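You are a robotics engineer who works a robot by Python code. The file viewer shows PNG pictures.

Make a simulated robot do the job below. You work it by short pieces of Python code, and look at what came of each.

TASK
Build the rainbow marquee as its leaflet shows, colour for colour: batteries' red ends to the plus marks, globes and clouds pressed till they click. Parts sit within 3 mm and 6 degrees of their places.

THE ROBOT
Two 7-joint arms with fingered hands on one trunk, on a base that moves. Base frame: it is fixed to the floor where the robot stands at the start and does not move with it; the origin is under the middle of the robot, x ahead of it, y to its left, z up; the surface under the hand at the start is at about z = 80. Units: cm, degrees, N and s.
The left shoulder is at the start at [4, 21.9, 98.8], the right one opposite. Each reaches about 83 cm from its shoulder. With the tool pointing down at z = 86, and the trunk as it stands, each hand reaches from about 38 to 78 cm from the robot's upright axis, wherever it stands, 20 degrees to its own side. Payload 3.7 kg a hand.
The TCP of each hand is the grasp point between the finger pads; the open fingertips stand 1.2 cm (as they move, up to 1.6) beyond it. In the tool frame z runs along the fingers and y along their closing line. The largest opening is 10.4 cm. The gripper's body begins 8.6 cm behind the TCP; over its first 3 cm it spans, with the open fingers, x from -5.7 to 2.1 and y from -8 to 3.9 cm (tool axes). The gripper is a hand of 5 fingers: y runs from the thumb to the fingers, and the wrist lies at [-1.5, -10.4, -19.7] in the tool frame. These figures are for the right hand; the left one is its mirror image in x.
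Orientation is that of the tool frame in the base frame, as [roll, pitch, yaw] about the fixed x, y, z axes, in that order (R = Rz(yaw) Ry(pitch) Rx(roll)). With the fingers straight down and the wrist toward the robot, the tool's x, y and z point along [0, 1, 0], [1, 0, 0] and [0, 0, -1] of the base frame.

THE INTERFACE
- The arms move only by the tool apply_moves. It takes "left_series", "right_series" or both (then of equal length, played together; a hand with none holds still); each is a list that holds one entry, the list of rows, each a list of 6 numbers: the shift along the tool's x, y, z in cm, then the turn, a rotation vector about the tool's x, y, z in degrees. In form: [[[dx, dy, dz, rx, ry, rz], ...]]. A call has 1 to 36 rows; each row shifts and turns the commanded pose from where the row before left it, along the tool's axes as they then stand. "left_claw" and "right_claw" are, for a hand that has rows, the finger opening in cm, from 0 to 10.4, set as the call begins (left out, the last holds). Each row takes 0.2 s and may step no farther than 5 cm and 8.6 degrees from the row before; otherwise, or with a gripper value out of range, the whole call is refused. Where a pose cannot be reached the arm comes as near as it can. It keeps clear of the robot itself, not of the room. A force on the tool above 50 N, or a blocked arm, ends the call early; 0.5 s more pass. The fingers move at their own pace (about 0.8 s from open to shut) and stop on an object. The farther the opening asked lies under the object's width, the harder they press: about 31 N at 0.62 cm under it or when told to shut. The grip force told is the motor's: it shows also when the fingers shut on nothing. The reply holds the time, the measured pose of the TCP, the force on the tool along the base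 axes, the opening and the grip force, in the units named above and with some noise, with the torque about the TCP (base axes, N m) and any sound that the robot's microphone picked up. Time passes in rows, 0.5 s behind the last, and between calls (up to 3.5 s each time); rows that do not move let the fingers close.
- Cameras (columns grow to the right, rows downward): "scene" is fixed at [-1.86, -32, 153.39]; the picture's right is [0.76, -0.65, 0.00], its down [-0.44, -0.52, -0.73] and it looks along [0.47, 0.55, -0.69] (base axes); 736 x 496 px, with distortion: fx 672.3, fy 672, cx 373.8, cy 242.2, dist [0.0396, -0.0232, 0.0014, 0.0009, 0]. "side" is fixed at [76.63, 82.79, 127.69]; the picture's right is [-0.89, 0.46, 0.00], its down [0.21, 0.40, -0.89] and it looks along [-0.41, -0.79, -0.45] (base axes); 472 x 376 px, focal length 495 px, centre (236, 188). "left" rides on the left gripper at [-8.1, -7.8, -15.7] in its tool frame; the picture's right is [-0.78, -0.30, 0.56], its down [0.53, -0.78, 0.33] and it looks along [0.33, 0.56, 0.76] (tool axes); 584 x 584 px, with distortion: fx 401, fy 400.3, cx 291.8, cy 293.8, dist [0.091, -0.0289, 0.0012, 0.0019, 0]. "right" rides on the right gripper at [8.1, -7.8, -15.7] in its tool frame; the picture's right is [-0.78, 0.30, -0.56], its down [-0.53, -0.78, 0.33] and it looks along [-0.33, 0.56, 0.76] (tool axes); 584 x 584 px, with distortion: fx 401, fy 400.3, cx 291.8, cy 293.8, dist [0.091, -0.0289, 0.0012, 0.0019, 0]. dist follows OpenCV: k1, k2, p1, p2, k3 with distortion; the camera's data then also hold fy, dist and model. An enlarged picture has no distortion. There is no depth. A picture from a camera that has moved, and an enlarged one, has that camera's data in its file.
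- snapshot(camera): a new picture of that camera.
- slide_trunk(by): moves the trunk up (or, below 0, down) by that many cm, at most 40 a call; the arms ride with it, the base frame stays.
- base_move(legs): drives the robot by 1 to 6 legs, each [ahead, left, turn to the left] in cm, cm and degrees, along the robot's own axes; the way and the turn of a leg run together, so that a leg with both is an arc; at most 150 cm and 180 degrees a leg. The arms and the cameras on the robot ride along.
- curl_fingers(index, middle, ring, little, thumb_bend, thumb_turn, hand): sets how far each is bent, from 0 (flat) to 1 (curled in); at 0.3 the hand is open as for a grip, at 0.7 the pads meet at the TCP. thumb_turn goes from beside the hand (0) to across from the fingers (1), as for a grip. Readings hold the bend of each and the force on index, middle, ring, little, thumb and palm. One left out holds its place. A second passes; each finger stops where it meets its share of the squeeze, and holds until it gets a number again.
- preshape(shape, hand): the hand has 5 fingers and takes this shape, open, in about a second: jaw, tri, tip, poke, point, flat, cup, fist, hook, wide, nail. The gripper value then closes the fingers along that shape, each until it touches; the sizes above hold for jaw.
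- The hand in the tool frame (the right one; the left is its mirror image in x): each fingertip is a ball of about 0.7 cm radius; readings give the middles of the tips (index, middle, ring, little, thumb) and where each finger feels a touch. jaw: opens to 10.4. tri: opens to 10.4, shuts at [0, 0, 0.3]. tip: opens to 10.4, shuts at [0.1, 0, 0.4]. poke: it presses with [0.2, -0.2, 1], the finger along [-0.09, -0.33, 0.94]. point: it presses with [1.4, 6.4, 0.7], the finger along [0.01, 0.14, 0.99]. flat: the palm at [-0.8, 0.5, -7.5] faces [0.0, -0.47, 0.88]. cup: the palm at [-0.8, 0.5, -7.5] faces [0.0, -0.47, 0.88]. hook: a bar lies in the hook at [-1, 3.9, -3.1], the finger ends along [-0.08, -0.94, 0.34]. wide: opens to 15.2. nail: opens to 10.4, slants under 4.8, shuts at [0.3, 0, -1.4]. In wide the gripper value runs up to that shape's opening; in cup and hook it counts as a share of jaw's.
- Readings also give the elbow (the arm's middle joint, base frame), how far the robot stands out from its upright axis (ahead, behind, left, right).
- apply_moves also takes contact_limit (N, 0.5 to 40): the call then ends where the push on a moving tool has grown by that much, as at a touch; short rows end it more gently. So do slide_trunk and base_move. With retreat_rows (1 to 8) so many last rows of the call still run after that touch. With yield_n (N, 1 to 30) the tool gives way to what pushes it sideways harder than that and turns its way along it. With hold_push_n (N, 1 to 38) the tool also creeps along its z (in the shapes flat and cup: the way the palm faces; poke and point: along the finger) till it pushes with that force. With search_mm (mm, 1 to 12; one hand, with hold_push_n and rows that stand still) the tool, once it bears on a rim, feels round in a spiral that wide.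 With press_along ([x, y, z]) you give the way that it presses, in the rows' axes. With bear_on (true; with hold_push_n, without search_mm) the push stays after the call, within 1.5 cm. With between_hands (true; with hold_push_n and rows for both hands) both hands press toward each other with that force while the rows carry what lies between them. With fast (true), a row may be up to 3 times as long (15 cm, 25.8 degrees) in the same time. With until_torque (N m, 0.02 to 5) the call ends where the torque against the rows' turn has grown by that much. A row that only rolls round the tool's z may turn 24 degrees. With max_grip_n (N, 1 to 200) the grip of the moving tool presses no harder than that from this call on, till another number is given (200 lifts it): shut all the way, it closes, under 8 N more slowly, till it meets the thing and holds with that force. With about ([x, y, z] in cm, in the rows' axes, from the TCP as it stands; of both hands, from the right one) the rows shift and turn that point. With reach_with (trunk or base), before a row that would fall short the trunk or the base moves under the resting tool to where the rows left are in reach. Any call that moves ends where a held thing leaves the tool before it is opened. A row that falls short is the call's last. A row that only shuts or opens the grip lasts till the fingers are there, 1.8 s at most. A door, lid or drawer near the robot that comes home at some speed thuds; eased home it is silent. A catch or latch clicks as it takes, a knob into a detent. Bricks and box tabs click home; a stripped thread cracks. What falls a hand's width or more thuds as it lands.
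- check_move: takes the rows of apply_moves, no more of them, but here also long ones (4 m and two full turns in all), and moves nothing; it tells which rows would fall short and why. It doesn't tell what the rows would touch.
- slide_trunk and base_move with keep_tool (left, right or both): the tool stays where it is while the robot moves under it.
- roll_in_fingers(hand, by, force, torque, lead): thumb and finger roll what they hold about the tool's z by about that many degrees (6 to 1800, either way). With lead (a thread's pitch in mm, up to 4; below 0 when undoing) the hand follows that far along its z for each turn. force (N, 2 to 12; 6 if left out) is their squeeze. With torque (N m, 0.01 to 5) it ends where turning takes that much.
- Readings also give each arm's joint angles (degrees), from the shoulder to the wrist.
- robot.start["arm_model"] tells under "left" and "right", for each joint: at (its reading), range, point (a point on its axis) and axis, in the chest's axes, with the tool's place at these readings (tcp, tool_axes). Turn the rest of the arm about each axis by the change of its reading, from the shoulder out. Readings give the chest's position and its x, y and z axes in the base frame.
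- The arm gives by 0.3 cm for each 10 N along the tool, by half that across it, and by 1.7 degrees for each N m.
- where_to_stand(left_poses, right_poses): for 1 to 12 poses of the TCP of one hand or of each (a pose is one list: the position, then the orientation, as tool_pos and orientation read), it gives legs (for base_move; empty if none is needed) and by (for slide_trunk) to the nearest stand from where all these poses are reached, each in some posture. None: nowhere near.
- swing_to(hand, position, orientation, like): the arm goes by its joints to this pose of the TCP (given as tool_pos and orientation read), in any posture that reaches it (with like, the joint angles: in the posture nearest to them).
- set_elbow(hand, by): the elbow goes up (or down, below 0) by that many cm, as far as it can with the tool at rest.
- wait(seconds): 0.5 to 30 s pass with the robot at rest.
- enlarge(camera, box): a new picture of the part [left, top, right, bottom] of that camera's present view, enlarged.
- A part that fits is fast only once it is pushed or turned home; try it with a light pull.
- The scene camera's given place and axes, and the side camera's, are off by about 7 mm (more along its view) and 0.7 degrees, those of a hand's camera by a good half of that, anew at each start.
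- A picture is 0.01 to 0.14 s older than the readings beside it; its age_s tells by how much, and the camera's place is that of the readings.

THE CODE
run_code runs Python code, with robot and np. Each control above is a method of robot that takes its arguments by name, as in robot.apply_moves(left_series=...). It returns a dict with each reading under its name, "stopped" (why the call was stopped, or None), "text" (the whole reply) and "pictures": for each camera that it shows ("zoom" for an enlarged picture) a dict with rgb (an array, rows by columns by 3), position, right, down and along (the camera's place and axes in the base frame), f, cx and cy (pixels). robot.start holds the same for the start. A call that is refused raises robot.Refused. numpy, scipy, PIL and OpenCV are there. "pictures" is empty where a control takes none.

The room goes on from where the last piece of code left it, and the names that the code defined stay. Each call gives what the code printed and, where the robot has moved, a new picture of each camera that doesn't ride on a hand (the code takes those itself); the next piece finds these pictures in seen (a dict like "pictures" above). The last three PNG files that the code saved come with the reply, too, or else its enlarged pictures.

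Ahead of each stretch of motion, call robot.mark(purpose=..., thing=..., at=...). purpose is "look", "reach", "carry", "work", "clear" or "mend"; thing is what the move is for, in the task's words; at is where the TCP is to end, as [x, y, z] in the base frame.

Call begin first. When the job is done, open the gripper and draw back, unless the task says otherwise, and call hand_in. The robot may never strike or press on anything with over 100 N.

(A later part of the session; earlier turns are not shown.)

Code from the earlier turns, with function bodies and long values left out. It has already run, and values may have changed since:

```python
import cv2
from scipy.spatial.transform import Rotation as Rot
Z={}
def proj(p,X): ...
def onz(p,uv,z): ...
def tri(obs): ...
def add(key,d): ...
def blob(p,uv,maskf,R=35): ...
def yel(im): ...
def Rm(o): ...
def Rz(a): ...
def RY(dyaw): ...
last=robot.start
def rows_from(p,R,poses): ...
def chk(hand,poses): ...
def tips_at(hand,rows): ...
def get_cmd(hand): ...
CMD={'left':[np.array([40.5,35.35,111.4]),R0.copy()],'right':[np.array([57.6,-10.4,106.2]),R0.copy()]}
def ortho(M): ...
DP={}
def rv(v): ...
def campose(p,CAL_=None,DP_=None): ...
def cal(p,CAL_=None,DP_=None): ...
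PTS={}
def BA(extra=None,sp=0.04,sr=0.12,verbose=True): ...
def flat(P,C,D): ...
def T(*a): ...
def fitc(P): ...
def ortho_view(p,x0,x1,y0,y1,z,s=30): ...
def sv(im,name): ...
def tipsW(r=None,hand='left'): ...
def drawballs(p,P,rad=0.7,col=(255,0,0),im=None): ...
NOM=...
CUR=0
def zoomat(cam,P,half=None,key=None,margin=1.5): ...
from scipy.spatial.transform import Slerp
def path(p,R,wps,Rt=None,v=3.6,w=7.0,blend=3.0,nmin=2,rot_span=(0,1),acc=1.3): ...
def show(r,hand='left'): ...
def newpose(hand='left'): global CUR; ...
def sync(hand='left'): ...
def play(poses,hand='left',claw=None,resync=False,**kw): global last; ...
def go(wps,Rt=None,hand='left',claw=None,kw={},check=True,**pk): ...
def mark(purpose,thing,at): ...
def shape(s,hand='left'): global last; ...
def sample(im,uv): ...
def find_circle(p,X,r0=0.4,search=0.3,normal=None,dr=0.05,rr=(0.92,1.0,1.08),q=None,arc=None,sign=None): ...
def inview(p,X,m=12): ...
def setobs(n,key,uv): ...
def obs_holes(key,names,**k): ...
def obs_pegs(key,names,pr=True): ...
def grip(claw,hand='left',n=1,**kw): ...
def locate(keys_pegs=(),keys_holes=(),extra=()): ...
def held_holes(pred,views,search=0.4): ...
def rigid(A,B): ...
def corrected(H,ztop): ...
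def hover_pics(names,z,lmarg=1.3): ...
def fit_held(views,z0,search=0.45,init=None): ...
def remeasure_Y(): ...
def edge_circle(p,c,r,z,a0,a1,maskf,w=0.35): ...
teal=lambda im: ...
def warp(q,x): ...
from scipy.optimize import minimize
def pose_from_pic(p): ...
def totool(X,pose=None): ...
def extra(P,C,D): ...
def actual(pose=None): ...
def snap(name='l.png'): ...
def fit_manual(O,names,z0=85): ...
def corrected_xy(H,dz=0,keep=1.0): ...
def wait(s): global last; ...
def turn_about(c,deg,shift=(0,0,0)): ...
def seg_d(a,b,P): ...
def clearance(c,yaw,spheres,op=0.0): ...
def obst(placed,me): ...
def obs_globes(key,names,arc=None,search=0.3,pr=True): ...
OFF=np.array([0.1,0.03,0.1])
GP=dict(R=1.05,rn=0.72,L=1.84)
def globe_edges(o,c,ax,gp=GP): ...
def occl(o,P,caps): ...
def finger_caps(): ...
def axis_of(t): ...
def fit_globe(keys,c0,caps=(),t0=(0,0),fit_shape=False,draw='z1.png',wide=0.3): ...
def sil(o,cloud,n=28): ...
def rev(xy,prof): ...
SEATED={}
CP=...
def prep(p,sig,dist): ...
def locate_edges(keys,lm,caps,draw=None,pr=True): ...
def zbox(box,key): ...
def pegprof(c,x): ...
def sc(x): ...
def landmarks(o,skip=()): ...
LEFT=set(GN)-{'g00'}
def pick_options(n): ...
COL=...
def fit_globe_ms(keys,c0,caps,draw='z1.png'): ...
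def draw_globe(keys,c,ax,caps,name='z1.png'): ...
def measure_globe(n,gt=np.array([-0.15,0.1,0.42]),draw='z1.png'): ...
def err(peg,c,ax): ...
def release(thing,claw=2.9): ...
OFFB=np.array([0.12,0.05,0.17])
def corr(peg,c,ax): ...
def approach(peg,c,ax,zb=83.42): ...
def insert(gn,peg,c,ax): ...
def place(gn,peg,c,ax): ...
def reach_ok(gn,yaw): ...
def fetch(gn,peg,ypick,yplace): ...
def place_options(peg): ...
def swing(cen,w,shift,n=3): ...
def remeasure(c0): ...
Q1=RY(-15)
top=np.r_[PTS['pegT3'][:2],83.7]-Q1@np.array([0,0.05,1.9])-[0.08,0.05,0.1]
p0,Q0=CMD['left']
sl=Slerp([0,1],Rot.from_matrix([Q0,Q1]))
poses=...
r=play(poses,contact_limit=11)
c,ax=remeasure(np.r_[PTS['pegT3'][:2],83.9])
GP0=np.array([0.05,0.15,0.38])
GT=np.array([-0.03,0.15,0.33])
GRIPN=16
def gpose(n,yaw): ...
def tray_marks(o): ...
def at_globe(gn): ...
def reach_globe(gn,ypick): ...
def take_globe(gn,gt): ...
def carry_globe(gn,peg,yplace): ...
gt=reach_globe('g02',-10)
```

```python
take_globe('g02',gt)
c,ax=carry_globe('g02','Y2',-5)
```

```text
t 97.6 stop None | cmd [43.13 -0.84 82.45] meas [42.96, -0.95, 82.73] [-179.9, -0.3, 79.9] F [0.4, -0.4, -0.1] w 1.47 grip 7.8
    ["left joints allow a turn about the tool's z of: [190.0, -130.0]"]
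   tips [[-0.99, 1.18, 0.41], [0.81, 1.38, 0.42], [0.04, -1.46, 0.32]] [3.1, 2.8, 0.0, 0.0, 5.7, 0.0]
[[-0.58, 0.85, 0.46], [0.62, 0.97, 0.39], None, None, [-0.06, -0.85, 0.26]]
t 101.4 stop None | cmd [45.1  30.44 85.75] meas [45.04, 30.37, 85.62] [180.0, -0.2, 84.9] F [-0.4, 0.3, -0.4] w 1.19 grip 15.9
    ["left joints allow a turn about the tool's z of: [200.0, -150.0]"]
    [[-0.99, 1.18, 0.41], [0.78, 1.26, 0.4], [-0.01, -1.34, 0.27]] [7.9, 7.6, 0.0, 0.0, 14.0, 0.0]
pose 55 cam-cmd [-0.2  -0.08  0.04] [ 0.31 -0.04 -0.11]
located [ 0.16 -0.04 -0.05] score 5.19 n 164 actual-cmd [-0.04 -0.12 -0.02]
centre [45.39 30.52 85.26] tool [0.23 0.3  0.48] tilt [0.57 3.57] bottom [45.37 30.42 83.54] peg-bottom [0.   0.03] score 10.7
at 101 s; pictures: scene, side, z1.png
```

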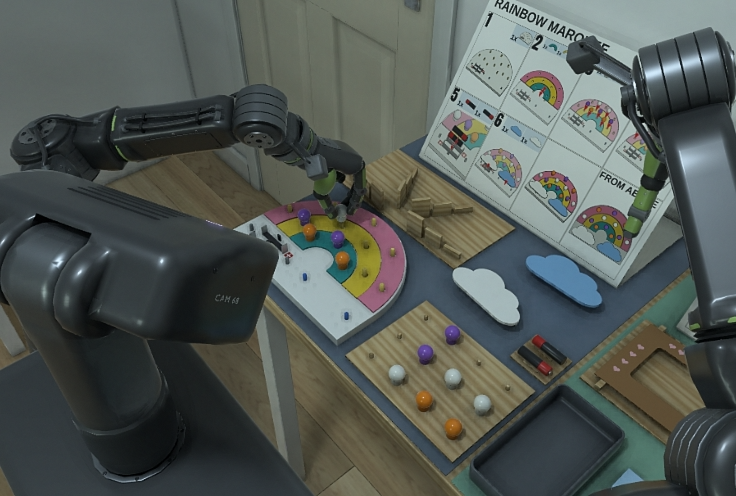

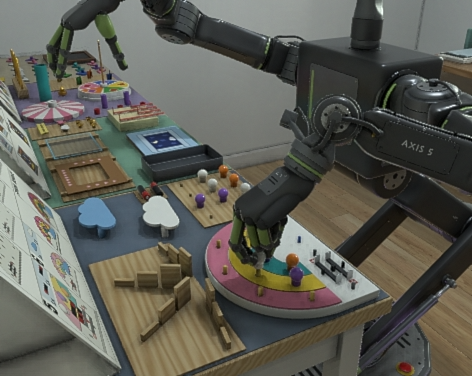

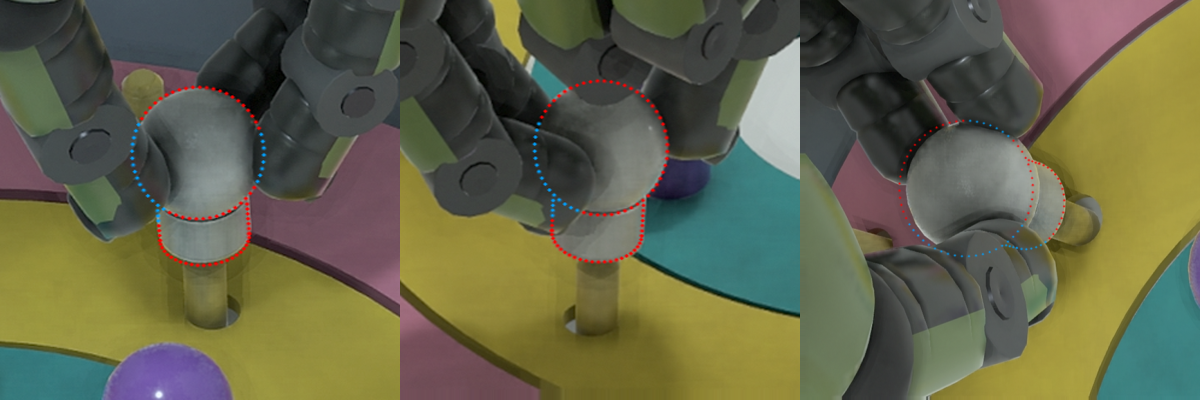

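```python
def corr(peg,c,ax):
    b=c-GP['L']*ax; off=actual()[0]-CMD['left'][0]
    d=np.r_[PTS['peg'+peg][:2]-(0.8*b+0.2*c)[:2],0]+0.35*(off-OFFB)*[1,1,0]
    return d,b[2]-0.55*(off-OFFB)[2]
ok=place('g02','Y2',c,ax); print(ok)
if ok:
    print(pick_options('g12'),place_options('Y3'),reach_ok('g12',0))
```

```text
t 103.4 stop None | cmd [45.04 30.39 83.28] meas [45.02, 30.45, 83.86] [179.6, -0.2, 84.9] F [-1.3, -0.4, 9.1] w 1.19 grip 16.2
    ["left joints allow a turn about the tool's z of: [200.0, -140.0]", 'heard: snap']
SNAP [8.3, 7.8, 0.0, 0.0, 15.6, 0.0]
pose 56 cam-cmd [-0.03 -0.18  0.66] [ 0.14 -0.45 -0.14]
located [0.1  0.15 0.05] score 5.18 n 152 actual-cmd [ 0.07 -0.03  0.71]
centre [45.35 30.45 83.64] tool [0.12 0.22 0.35] tilt [-0.41  0.52] bottom [45.36 30.44 81.92] peg-bottom [0.01 0.01] score 9.7
True
{-45: 0.84, -30: 1.11, -15: 0.65, -10: 0.55, -5: 0.49, 0: 0.47, 10: 0.55} {-30: -0.09, -20: 0.22, -15: 0.41, -10: 0.61, -5: 0.82, 0: 1.0, 5: 0.94, 10: 0.91, 20: 0.75} True
at 103 s; pictures: scene, side, z2.png
```

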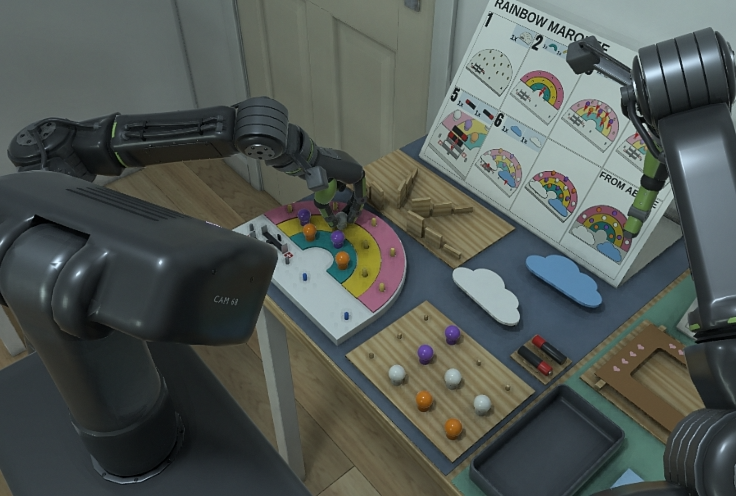

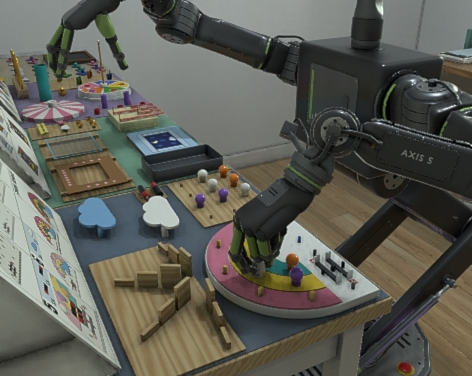

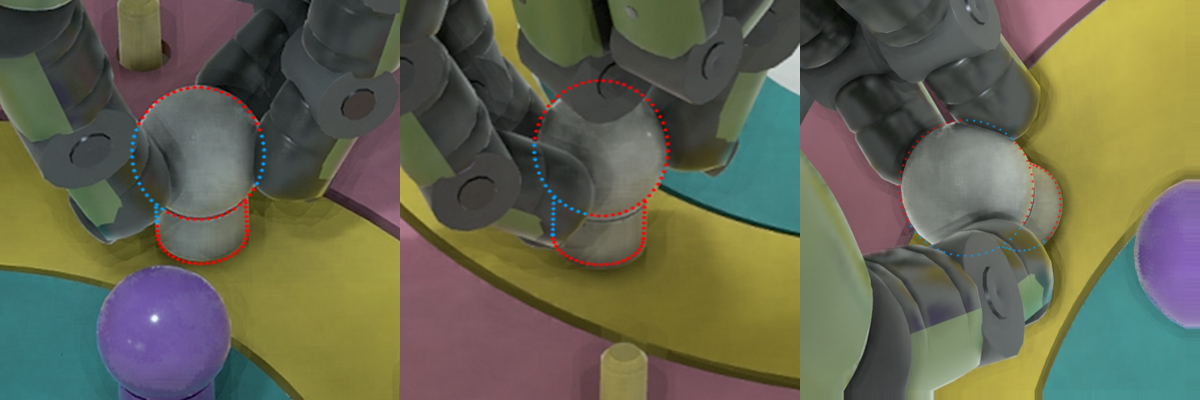

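```python
def locate_edges(keys,lm,caps,draw=None,pr=True):
    DP[CUR]=np.zeros(6); V=[]
    for k in keys:
        q=cal(Z[k]); o=q['position']; L=lm(o); P=np.vstack([l[1] for l in L]); N=np.vstack([l[2] for l in L]); H,W=q['rgb'].shape[:2]
        uv=proj(q,P); ok=(uv[:,0]>15)&(uv[:,0]<W-15)&(uv[:,1]>15)&(uv[:,1]<H-15)&(occl(o,P,caps)>0)
        r0=proj(cal(dict(NOM['left'],pose=CUR)),P); ok&=~((r0[:,0]<275)&(r0[:,1]>200))
        if ok.sum(): V.append((q,P[ok],N[ok]))
    def score(x,ims,dr):
        t=0;n=0
        for (q,P,N),im in zip(V,ims):
            g=np.linalg.norm(sample(im,proj(q,P-x+N*dr))-sample(im,proj(q,P-x-N*dr)),axis=1); t+=np.sqrt(np.minimum(g,60)).sum(); n+=len(g)
        return -t/n+3.0*(x@x)
    ims=[prep(q,0.012,20) for q,_,_ in V]; g=np.arange(-0.24,0.25,0.04)
    cand=sorted(((score(np.array([a,b,c]),ims,0.035),(a,b,c)) for a in g for b in g for c in g[::2]))[:5]
    s=min((minimize(score,np.array(x),args=(ims,0.03),method='Nelder-Mead',options=dict(initial_simplex=np.array(x)+np.vstack([np.zeros(3),np.eye(3)*0.03]),xatol=0.002,fatol=1e-4)) for _,x in cand),key=lambda s:s.fun); x=s.x
    DP[CUR]=np.r_[x,0,0,0]
    if pr: print('located',x,'score',round(-s.fun,2),'n',sum(len(v[1]) for v in V),'actual-cmd',actual()[0]-CMD['left'][0])
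    if draw:
        out=[]
        for q,P,N in V:
            im=np.ascontiguousarray(q['rgb'].copy())
            for uv in proj(q,P-x): cv2.circle(im,tuple(np.round(uv*16).astype(int).tolist()),14,(255,0,0),-1,cv2.LINE_AA,4)
            out.append(im)
        sv(np.hstack(out),draw)
def cycle(prev,gn,peg,ypick,yplace):
    print('=====',gn,peg,pick_options(gn),place_options(peg))
    assert reach_ok(gn,ypick)
    release(prev)
    gt=reach_globe(gn,ypick); take_globe(gn,gt)
    c,ax=carry_globe(gn,peg,yplace)
    ok=place(gn,peg,c,ax); print('seated',ok); return ok
ok=cycle('white globe','g12','Y3',-10,0)
```

```text
===== g12 Y3 {-45: 0.84, -30: 1.11, -15: 0.65, -10: 0.55, -5: 0.49, 0: 0.47, 10: 0.55} {-30: -0.09, -20: 0.22, -15: 0.41, -10: 0.61, -5: 0.82, 0: 1.0, 5: 0.94, 10: 0.91, 20: 0.75}
t 104.5 stop None | cmd [45.04 30.39 83.93] meas [45.01, 30.42, 84.05] [-180.0, -0.2, 84.9] F [0.5, 0.7, 0.3] w 2.9 grip 0.1
    ["left joints allow a turn about the tool's z of: [200.0, -140.0]"]
t 108.5 stop None | cmd [38.13 -0.84 82.46] meas [38.14, -0.84, 82.66] [179.9, 0.0, 79.9] F [-0.1, 0.5, -0.5] w 2.91 grip 0.1
    ["left joints allow a turn about the tool's z of: [240.0, -110.0]"]
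pose 58 cam-cmd [ 0.03 -0.07  0.12] [-0.   -0.17 -0.08]
located [0.05 0.06 0.12] score 5.96 n 178 actual-cmd [ 0.07 -0.01  0.24]
globe in tool [0.1  0.17 0.52]
t 109.0 stop None | cmd [38.15 -0.8  82.32] meas [38.24, -0.84, 82.39] [-180.0, 0.0, 79.9] F [0.5, -0.7, 0.2] w 2.91 grip 0.1
    ["left joints allow a turn about the tool's z of: [240.0, -110.0]"]
pose 59 cam-cmd [ 0.05 -0.19  0.21] [ 0.04 -0.12 -0.12]
located [0.02 0.21 0.02] score 5.94 n 173 actual-cmd [0.08 0.02 0.23]
globe in tool [0.02 0.16 0.37]
t 110.1 stop None | cmd [38.15 -0.8  82.32] meas [38.24, -0.84, 82.4] [-180.0, 0.0, 79.9] F [0.2, -0.4, 0.8] w 1.37 grip 8.5
    ["left joints allow a turn about the tool's z of: [240.0, -110.0]"]
   tips [[-0.96, 1.24, 0.46], [0.78, 1.25, 0.47], [0.07, -1.61, 0.32]] [2.9, 1.9, 0.1, 0.0, 4.8, 0.1]
[[-0.6, 0.8, 0.42], [0.5, 0.83, 0.36], None, None, [-0.01, -1.0, 0.15]]
t 113.5 stop None | cmd [45.09 24.55 85.75] meas [45.17, 24.56, 85.88] [-179.9, 0.0, 89.8] F [0.2, 0.6, -0.1] w 1.19 grip 15.3
    ["left joints allow a turn about the tool's z of: [210.0, -140.0]"]
    [[-1.01, 1.1, 0.4], [0.88, 1.22, 0.35], [0.02, -1.51, 0.33]] [7.7, 5.9, 0.0, 0.0, 14.4, 0.1]
pose 61 cam-cmd [0.22 0.1  0.15] [ 0.18  0.03 -0.09]
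located [-0.18 -0.03 -0.02] score 5.45 n 110 actual-cmd [0.05 0.07 0.13]
centre [45.39 24.72 85.68] tool [0.1  0.25 0.2 ] tilt [2.81 1.71] bottom [45.31 24.67 83.96] peg-bottom [ 0.06 -0.1 ] score 10.4
t 116.1 stop stopped in row 9 (left hand): the force on the tool changed by as much as was asked; the commanded pose now lies on the row's line, as far along as the tool got | cmd [45.1 24.4 83.6] meas [45.23, 24.37, 83.86] [179.7, 0.0, 90.0] F [0.5, 1.7, 2.2] w 1.13 grip 16.6
    ["left joints allow a turn about the tool's z of: [210.0, -120.0]", 'heard: snap', "stopped in row 9 (left hand): the force on the tool changed by as much as was asked; the commanded pose now lies on the row's line, as far along as the tool got"]
SNAP [9.8, 8.9, 0.0, 0.0, 15.1, 0.1]
pose 62 cam-cmd [0.15 0.05 0.31] [ 0.06 -0.4   0.02]
located [-0.08  0.02 -0.07] score 5.08 n 94 actual-cmd [0.07 0.07 0.24]
centre [45.39 24.62 83.59] tool [0.15 0.22 0.26] tilt [0.83 1.64] bottom [45.37 24.57 81.87] peg-bottom [-0.  0.] score 9.7
seated True
at 116 s; pictures: scene, side, z3.png, z1.png, z2.png
```

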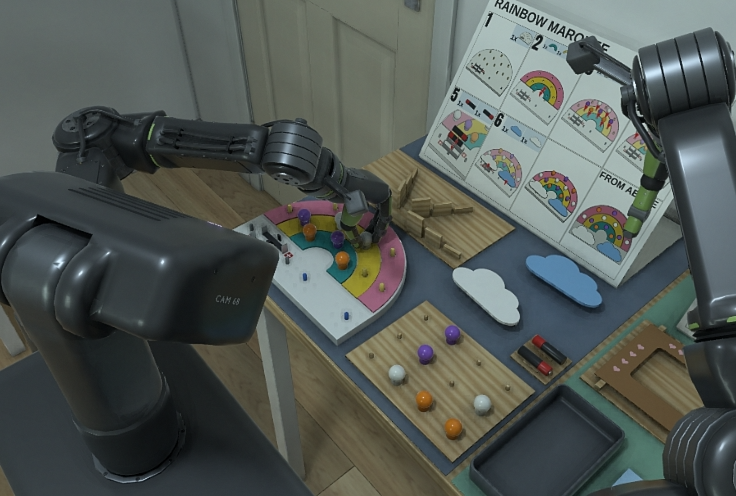

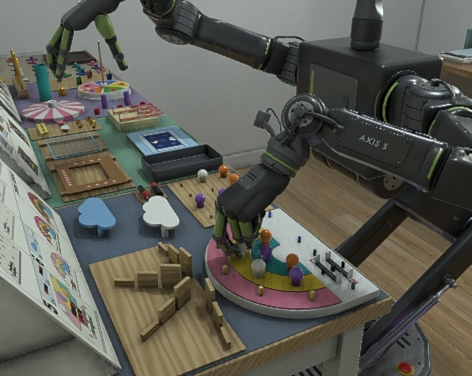

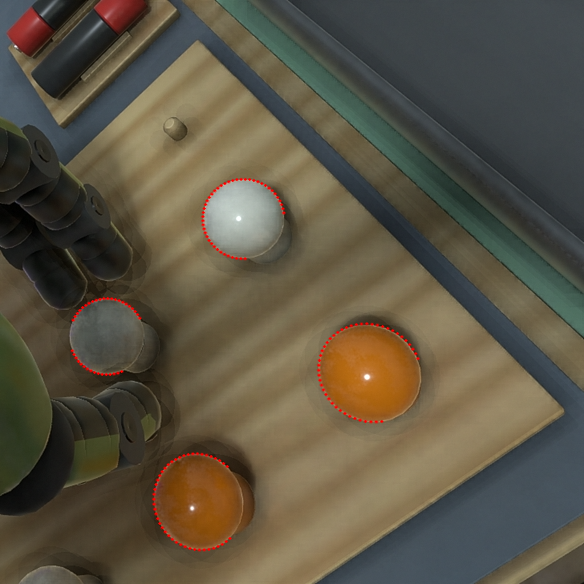

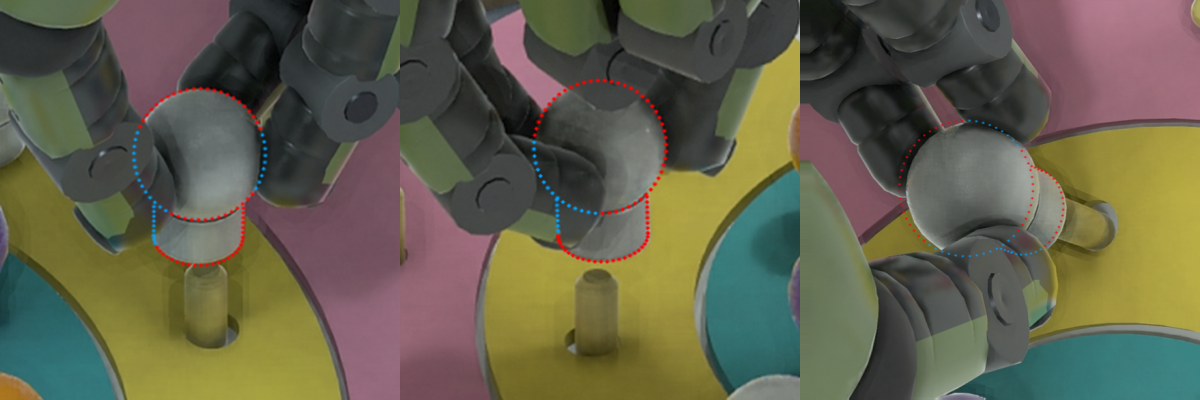

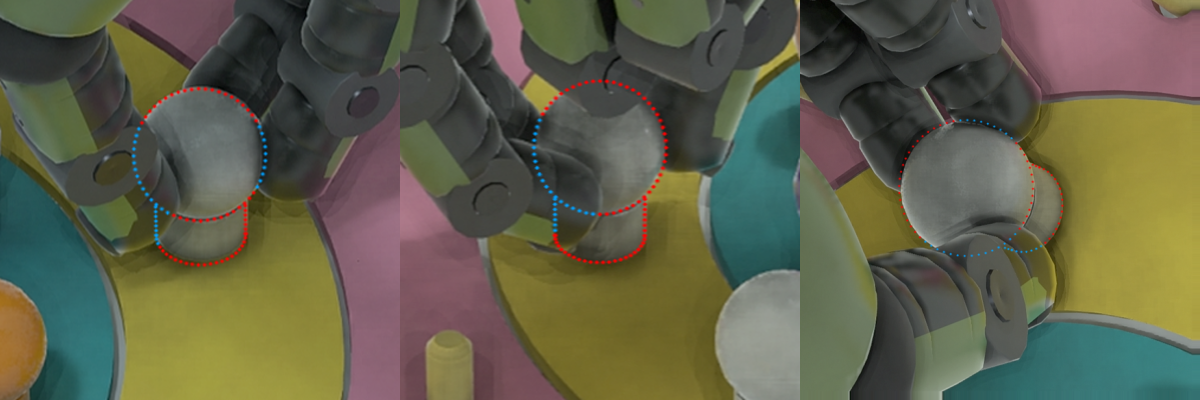

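```python
OFF=np.array([0.06,0.02,0.17])
ok=cycle('white globe','g01','Y4',-10,0)
```

```text
===== g01 Y4 {-45: 1.72, -30: 1.11, -15: 0.64, -10: 0.55, -5: 0.49, 0: 0.47, 10: 0.55} {-30: 0.26, -20: 0.7, -15: 0.92, -10: 1.14, -5: 1.36, 0: 1.5, 5: 1.38, 10: 1.11, 20: 0.63}
t 117.2 stop None | cmd [45.1  24.4  83.79] meas [45.04, 24.25, 83.94] [179.9, 0.1, 89.9] F [0.0, -0.5, 0.7] w 3.03 grip 0.0
    ["left joints allow a turn about the tool's z of: [210.0, -120.0]"]
t 120.4 stop None | cmd [43.18  4.16 82.39] meas [43.16, 4.17, 82.35] [179.9, 0.1, 79.9] F [0.0, -0.3, 0.5] w 2.99 grip 0.0
    ["left joints allow a turn about the tool's z of: [230.0, -130.0]"]
pose 64 cam-cmd [ 0.01  0.02 -0.05] [-0.06 -0.16 -0.08]
located [0.03 0.1  0.07] score 6.02 n 116 actual-cmd [0.04 0.11 0.02]
globe in tool [-0.04  0.19  0.23]
t 121.1 stop None | cmd [43.21  4.06 82.54] meas [43.27, 4.23, 82.43] [179.9, 0.1, 79.9] F [0.7, 0.2, 0.8] w 2.99 grip 0.2
    ["left joints allow a turn about the tool's z of: [230.0, -130.0]"]
pose 65 cam-cmd [0.14 0.13 0.04] [-0.07 -0.17 -0.16]
located [-0.05  0.11 -0.07] score 5.8 n 120 actual-cmd [ 0.09  0.23 -0.04]
globe in tool [-0.08  0.12  0.32]
t 122.2 stop None | cmd [43.21  4.06 82.54] meas [43.27, 4.21, 82.45] [179.9, 0.1, 79.9] F [-0.4, -0.3, 0.7] w 1.41 grip 5.4
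    ["left joints allow a turn about the tool's z of: [230.0, -130.0]"]
   tips [[-0.88, 1.39, 0.32], [0.95, 1.26, 0.35], [-0.02, -1.52, 0.32]] [1.8, 2.6, 0.0, 0.1, 4.4, 0.0]
[[-0.66, 0.82, 0.27], [0.54, 0.89, 0.29], None, None, [-0.05, -0.96, 0.33]]
t 125.2 stop None | cmd [41.16 20.18 85.75] meas [41.22, 20.13, 85.81] [180.0, -0.3, 89.8] F [-0.6, 1.1, 0.0] w 1.35 grip 15.8
    ["left joints allow a turn about the tool's z of: [230.0, -130.0]"]
    [[-0.83, 1.27, 0.49], [0.89, 1.2, 0.33], [-0.02, -1.43, 0.33]] [7.7, 7.2, 0.0, 0.1, 14.6, 0.1]
pose 67 cam-cmd [0.2  0.01 0.3 ] [ 0.28 -0.02 -0.24]
located [-0.09  0.01 -0.24] score 4.95 n 34 actual-cmd [0.11 0.01 0.06]
centre [41.5  20.18 85.57] tool [-0.02  0.23  0.24] tilt [-1.02 -0.59] bottom [41.53 20.2  83.85] peg-bottom [-0.1   0.01] score 10.9
t 127.7 stop stopped in row 9 (left hand): the force on the tool changed by as much as was asked; the commanded pose now lies on the row's line, as far along as the tool got | cmd [41.1 20.2 83.8] meas [41.02, 20.26, 83.75] [179.4, -0.1, 89.9] F [-0.1, 1.3, 2.8] w 1.38 grip 15.3
    ["left joints allow a turn about the tool's z of: [230.0, -100.0]", 'heard: snap', "stopped in row 9 (left hand): the force on the tool changed by as much as was asked; the commanded pose now lies on the row's line, as far along as the tool got"]
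SNAP [7.3, 8.5, 0.1, 0.1, 15.5, 0.0]
pose 68 cam-cmd [ 0.04 -0.08  0.09] [ 0.11 -0.55 -0.06]
located [ 0.02  0.05 -0.02] score 4.71 n 23 actual-cmd [ 0.05 -0.02  0.07]
centre [41.44 20.24 83.59] tool [0.06 0.29 0.28] tilt [-1.36  0.67] bottom [41.48 20.22 81.87] peg-bottom [-0.06 -0.01] score 9.2
seated True
at 128 s; pictures: scene, side, z3.png, z1.png, z2.png
```

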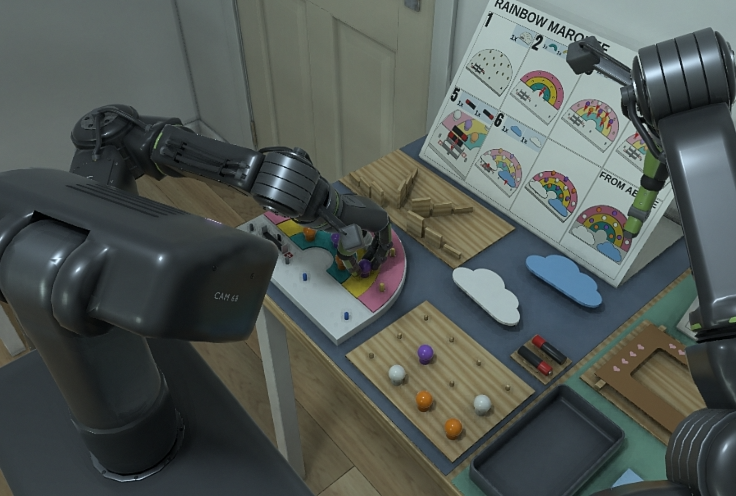

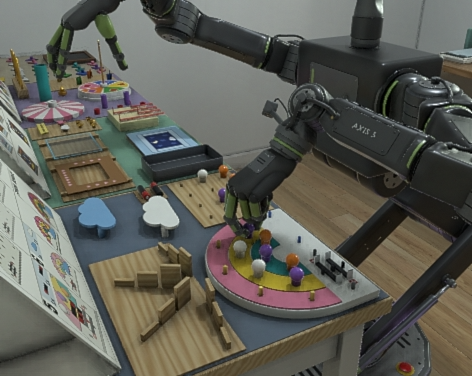

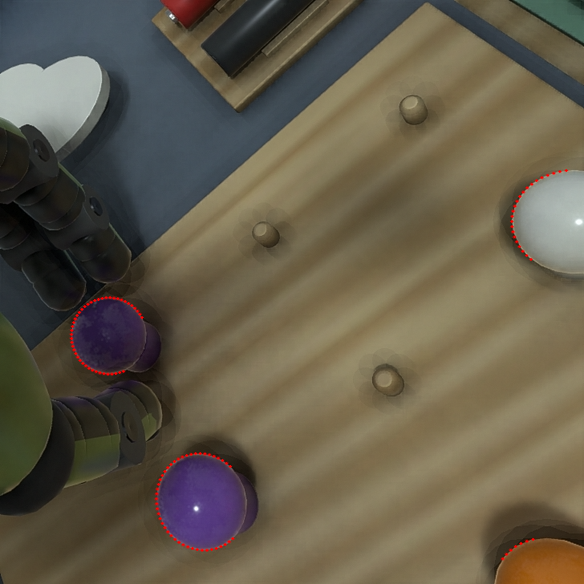

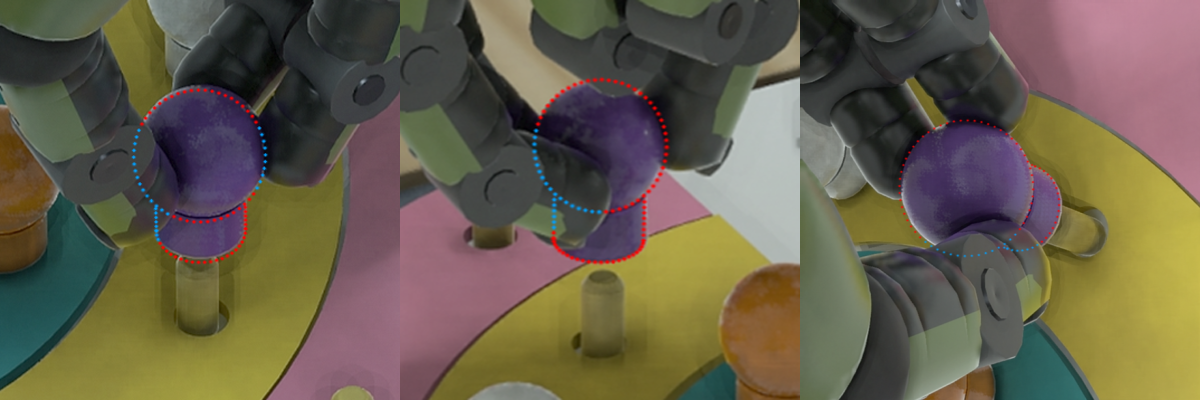

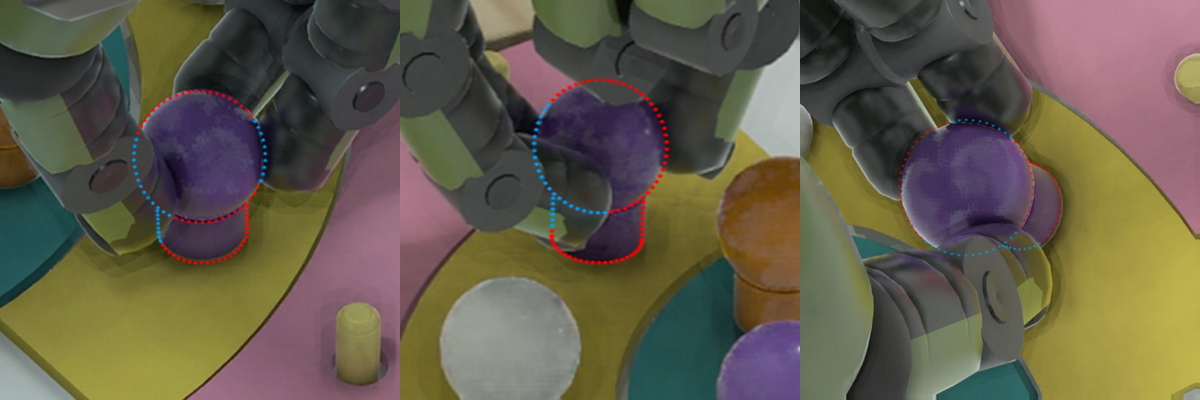

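```python
OFF=np.array([0.06,0.04,0.13])
_lm=landmarks
def landmarks(o,skip=()):
    out=_lm(o,skip)+tray_marks(o)
    for c in CP.values():
        P,N=sil(o,rev(c[:2],[(0.33,c[2]-0.45),(0.33,c[2]+0.37),(0.29,c[2]+0.53),(0.2,c[2]+0.67)]),30); m=P[:,2]>c[2]-0.4; out.append(('cp',P[m],N[m]))
    return out
def measure_globe(n,gt=np.array([-0.15,0.1,0.42]),draw='z1.png'):
    snap(None); zbox([240,240,584,584],'lw'); 
    p,R=actual(); c0=p+R@gt
    locate_edges(['lw'],landmarks,finger_caps()+[(c0,c0-[0,0,1.4],1.15)],draw=None)
    p,R=actual(); c0=p+R@gt+[0,0,0.05]
    for c in ('scene','side','left'): zoomat(c,c0-[0,0,1.0],margin=3.3,key=c+'_g')
    caps=finger_caps()+[(v,v,1.05) for v in SEATED.values()]; keys=['scene_g','side_g','left_g']
    c,ax,t,_,s=fit_globe_ms(keys,c0,caps); draw_globe(keys,c,ax,caps,draw)
    c2,ax2,t2,_,s2=fit_globe_ms(keys[:2],c,caps)
    b=c-GP['L']*ax; b2=c2-GP['L']*ax2
    print('centre',c,'tool',totool(c),'tilt',t,'bottom',b,'peg-bottom',PTS['peg'+n][:2]-b[:2],'score',round(s,1),'| fixed cams only: d',b2-b,t2)
    global DISAG; DISAG=np.linalg.norm((b2-b)[:2])
    return c,ax
def place(gn,peg,c,ax):
    tilt=np.degrees(np.arccos(ax[2])); assert tilt<7,'tilted'; assert DISAG<0.15,'cameras disagree'
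    if np.linalg.norm(corr(peg,c,ax)[0])>0.28 or err(peg,c,ax)>0.33: c,ax=approach(peg,c,ax)
    assert err(peg,c,ax)<0.33
    return insert(gn,peg,c,ax)
def take_globe(gn,gt):
    e=gt-GP0
    if not(-0.2<e[2]<0.13) or np.abs(e[:2]).max()>0.3:
        p0,Q0=CMD['left']; play([(p0+Q0@e,Q0)]); gt=at_globe(gn); e=gt-GP0
        assert -0.22<e[2]<0.15 and np.abs(e[:2]).max()<0.3
    r=grip(0,max_grip_n=8); ff=r['left_finger forces']; print(r.get('left_touch'))
    assert 1.0<r['left_width']<1.9 and min(ff[0],ff[1],ff[4])>0.3 and r['left_ft_force'][2]<2.5,'bad grip'
    LEFT.discard(gn)
ok=cycle('purple globe','g11','P3',-12,0)
```

```text
===== g11 P3 {-45: 1.74, -30: 1.13, -15: 0.66, -10: 0.57, -5: 0.51, 0: 0.49, 10: 0.57} {-30: 0.58, -20: 0.74, -15: 0.87, -10: 1.03, -5: 1.2, 0: 1.39, 5: 1.2, 10: 1.02, 20: 0.73}
t 129.1 stop None | cmd [41.1 20.2 83.9] meas [41.1, 20.23, 83.84] [-179.8, 0.0, 90.0] F [-0.2, 0.4, 0.1] w 3.02 grip 0.0
    ["left joints allow a turn about the tool's z of: [230.0, -100.0]"]
t 132.1 stop None | cmd [38.19  4.15 82.42] meas [38.07, 4.22, 82.42] [179.9, 0.3, 78.0] F [0.3, 0.3, 1.0] w 3.02 grip 0.0
    ["left joints allow a turn about the tool's z of: [240.0, -130.0]"]
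pose 70 cam-cmd [-0.08  0.03  0.14] [-0.19 -0.05  0.06]
located [ 0.09  0.04 -0.14] score 5.77 n 206 actual-cmd [0.01 0.06 0.  ]
globe in tool [0.04 0.21 0.25]
t 133.4 stop None | cmd [38.19  4.15 82.42] meas [38.08, 4.23, 82.43] [179.9, 0.3, 78.0] F [0.1, 0.5, -0.3] w 1.34 grip 5.9
    ["left joints allow a turn about the tool's z of: [240.0, -130.0]"]
   tips [[-0.92, 1.39, 0.35], [0.82, 1.29, 0.47], [-0.01, -1.53, 0.32]] [1.7, 3.6, 0.0, 0.1, 5.0, 0.0]
[[-0.64, 0.87, 0.25], [0.58, 0.83, 0.41], None, None, [0.02, -0.99, 0.31]]
t 137.0 stop None | cmd [49.25 27.48 85.75] meas [49.38, 27.65, 85.64] [180.0, -0.3, 89.9] F [0.2, 0.0, -0.3] w 1.22 grip 16.2
    ["left joints allow a turn about the tool's z of: [190.0, -150.0]"]
    [[-0.83, 1.28, 0.33], [0.82, 1.25, 0.41], [-0.01, -1.53, 0.32]] [6.6, 9.7, 0.1, 0.0, 14.7, 0.0]
pose 72 cam-cmd [0.24 0.06 0.04] [ 0.15 -0.07 -0.06]
located [-0.09  0.1  -0.08] score 6.45 n 115 actual-cmd [ 0.15  0.17 -0.04]
centre [49.56 27.62 85.51] tool [-0.02  0.16  0.2 ] tilt [-0.94  1.06] bottom [49.59 27.59 83.79] peg-bottom [-0.07 -0.09] score 10.7 | fixed cams only: d [-0.01 -0.    0.02] [1.07 2.73]
t 139.7 stop stopped in row 9 (left hand): the force on the tool changed by as much as was asked; the commanded pose now lies on the row's line, as far along as the tool got | cmd [49.2 27.4 83.6] meas [49.35, 27.53, 83.57] [179.5, -0.2, 90.0] F [-0.6, 2.1, 2.3] w 1.25 grip 16.4
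    ["left joints allow a turn about the tool's z of: [200.0, -150.0]", 'heard: snap', "stopped in row 9 (left hand): the force on the tool changed by as much as was asked; the commanded pose now lies on the row's line, as far along as the tool got"]
SNAP [5.9, 9.9, 0.1, 0.0, 15.6, 0.0]
pose 73 cam-cmd [0.25 0.07 0.15] [ 0.28 -0.57 -0.11]
located [-0.07  0.03 -0.03] score 6.54 n 97 actual-cmd [0.18 0.1  0.11]
centre [49.65 27.65 83.52] tool [0.14 0.27 0.2 ] tilt [ 7.81 10.08] bottom [49.42 27.35 81.84] peg-bottom [0.1  0.15] score 8.2 | fixed cams only: d [0.04 0.03 0.  ] [5.46 8.57]
seated True
at 140 s; pictures: scene, side, z3.png, z1.png, z2.png
```

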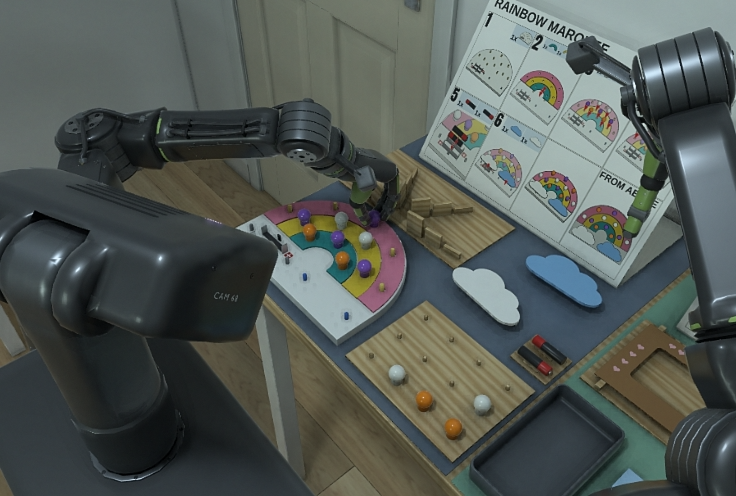

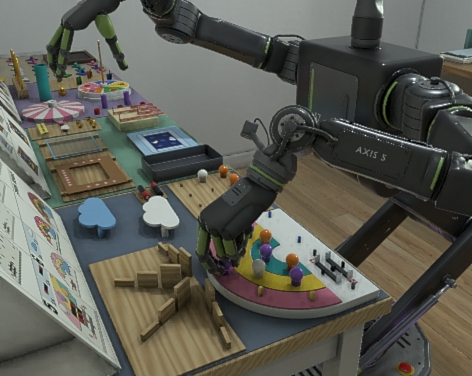

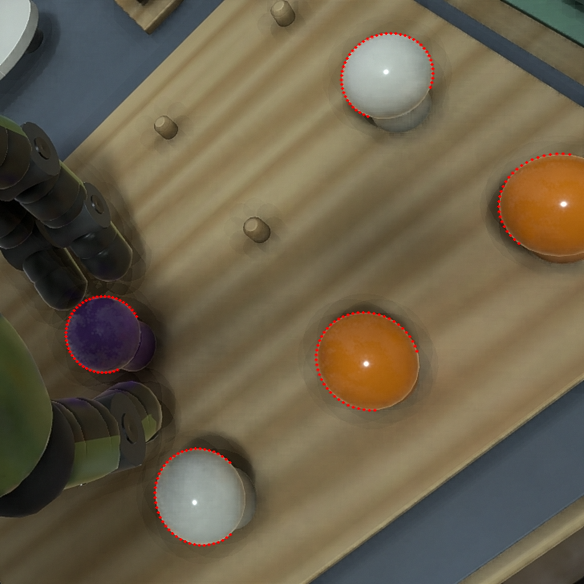

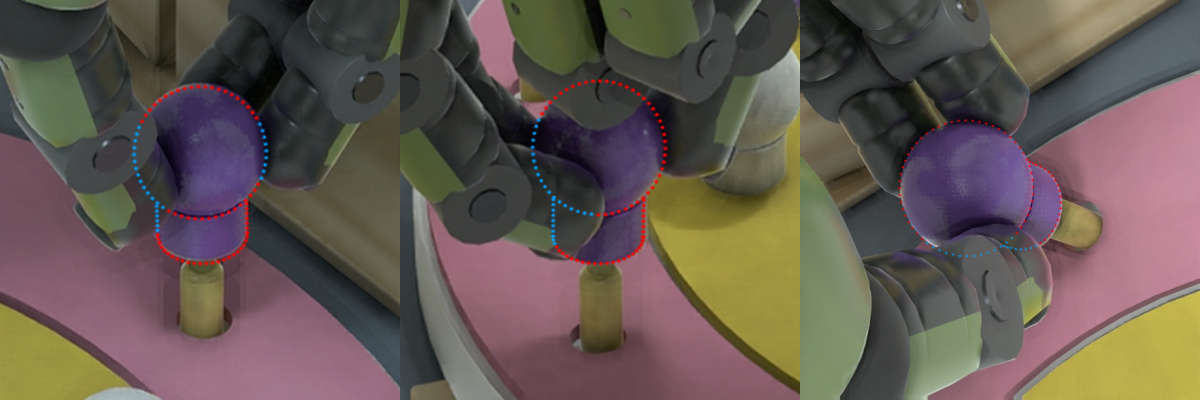

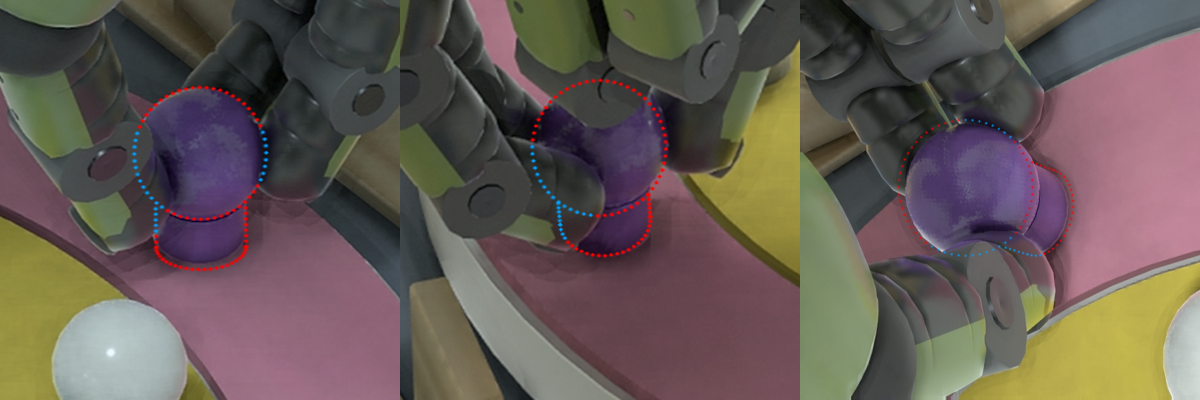

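```python
OFF=np.array([0.06,0.04,0.1])
ok=cycle('purple globe','g13','P1',-12,0)
```

```text
===== g13 P1 {-45: 1.72, -30: 1.11, -15: 0.65, -10: 0.55, -5: 0.49, 0: 0.46, 10: 0.54} {-30: 0.72, -20: 1.14, -15: 1.35, -10: 1.56, -5: 1.77, 0: 1.97, 5: 2.18, 10: 2.38, 20: 1.98}
t 141.3 stop None | cmd [49.2 27.4 83.7] meas [49.17, 27.5, 83.74] [-179.8, -0.1, 89.8] F [0.4, 0.5, 0.2] w 3.1 grip 0.0
    ["left joints allow a turn about the tool's z of: [200.0, -150.0]"]
t 145.1 stop None | cmd [38.16 -5.85 82.46] meas [38.14, -5.78, 82.55] [-179.9, 0.1, 78.1] F [0.5, 0.5, -0.8] w 3.1 grip 0.1
    ["left joints allow a turn about the tool's z of: [240.0, -100.0]"]
pose 75 cam-cmd [ 0.06 -0.07  0.11] [0.06 0.06 0.14]
located [-0.03  0.13 -0.01] score 6.69 n 90 actual-cmd [0.03 0.05 0.1 ]
globe in tool [0.04 0.18 0.38]
t 146.4 stop None | cmd [38.16 -5.85 82.46] meas [38.17, -5.7, 82.43] [-179.9, 0.0, 78.0] F [0.4, 0.0, 1.1] w 1.36 grip 5.4
    ["left joints allow a turn about the tool's z of: [240.0, -100.0]"]
   tips [[-0.94, 1.3, 0.4], [0.99, 1.2, 0.46], [-0.02, -1.78, 0.3]] [1.7, 2.1, 0.0, 0.0, 3.4, 0.1]
[[-0.63, 0.75, 0.25], [0.6, 0.67, 0.4], None, None, [0.0, -1.07, 0.28]]
t 150.6 stop None | cmd [41.11 38.74 85.75] meas [41.13, 38.78, 85.9] [179.9, -0.2, 90.2] F [0.1, -0.5, -0.1] w 1.13 grip 16.1
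    ["left joints allow a turn about the tool's z of: [190.0, -140.0]"]
    [[-0.76, 1.17, 0.37], [0.95, 1.14, 0.49], [0.08, -1.54, 0.21]] [6.2, 8.6, 0.1, 0.0, 14.1, 0.1]
pose 77 cam-cmd [-0.09 -0.01  0.21] [ 0.24 -0.17  0.13]
located [0.11 0.14 0.06] score 5.3 n 76 actual-cmd [0.01 0.13 0.27]
centre [41.3  38.94 85.67] tool [0.08 0.17 0.35] tilt [1.74 1.47] bottom [41.24 38.9  83.95] peg-bottom [ 0.14 -0.14] score 10.5 | fixed cams only: d [-0.04  0.06 -0.01] [4.51 0.27]
t 153.2 stop stopped in row 9 (left hand): the force on the tool changed by as much as was asked; the commanded pose now lies on the row's line, as far along as the tool got | cmd [41.2 38.7 83.7] meas [41.25, 38.66, 83.72] [179.4, -0.2, 90.1] F [-2.8, 1.3, 2.2] w 1.1 grip 16.4
    ["left joints allow a turn about the tool's z of: [200.0, -140.0]", 'heard: snap', "stopped in row 9 (left hand): the force on the tool changed by as much as was asked; the commanded pose now lies on the row's line, as far along as the tool got"]
SNAP [6.0, 8.4, 0.0, 0.1, 15.8, 0.0]
pose 78 cam-cmd [ 0.01 -0.07  0.12] [ 0.3  -0.55  0.14]
located [0.09 0.04 0.11] score 5.54 n 65 actual-cmd [ 0.1  -0.03  0.23]
centre [41.38 38.79 83.62] tool [0.12 0.08 0.3 ] tilt [0.76 0.48] bottom [41.36 38.78 81.9 ] peg-bottom [ 0.02 -0.02] score 9.7 | fixed cams only: d [0.03 0.08 0.02] [-0.51 -2.41]
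seated True
at 153 s; pictures: scene, side, z3.png, z1.png, z2.png
```

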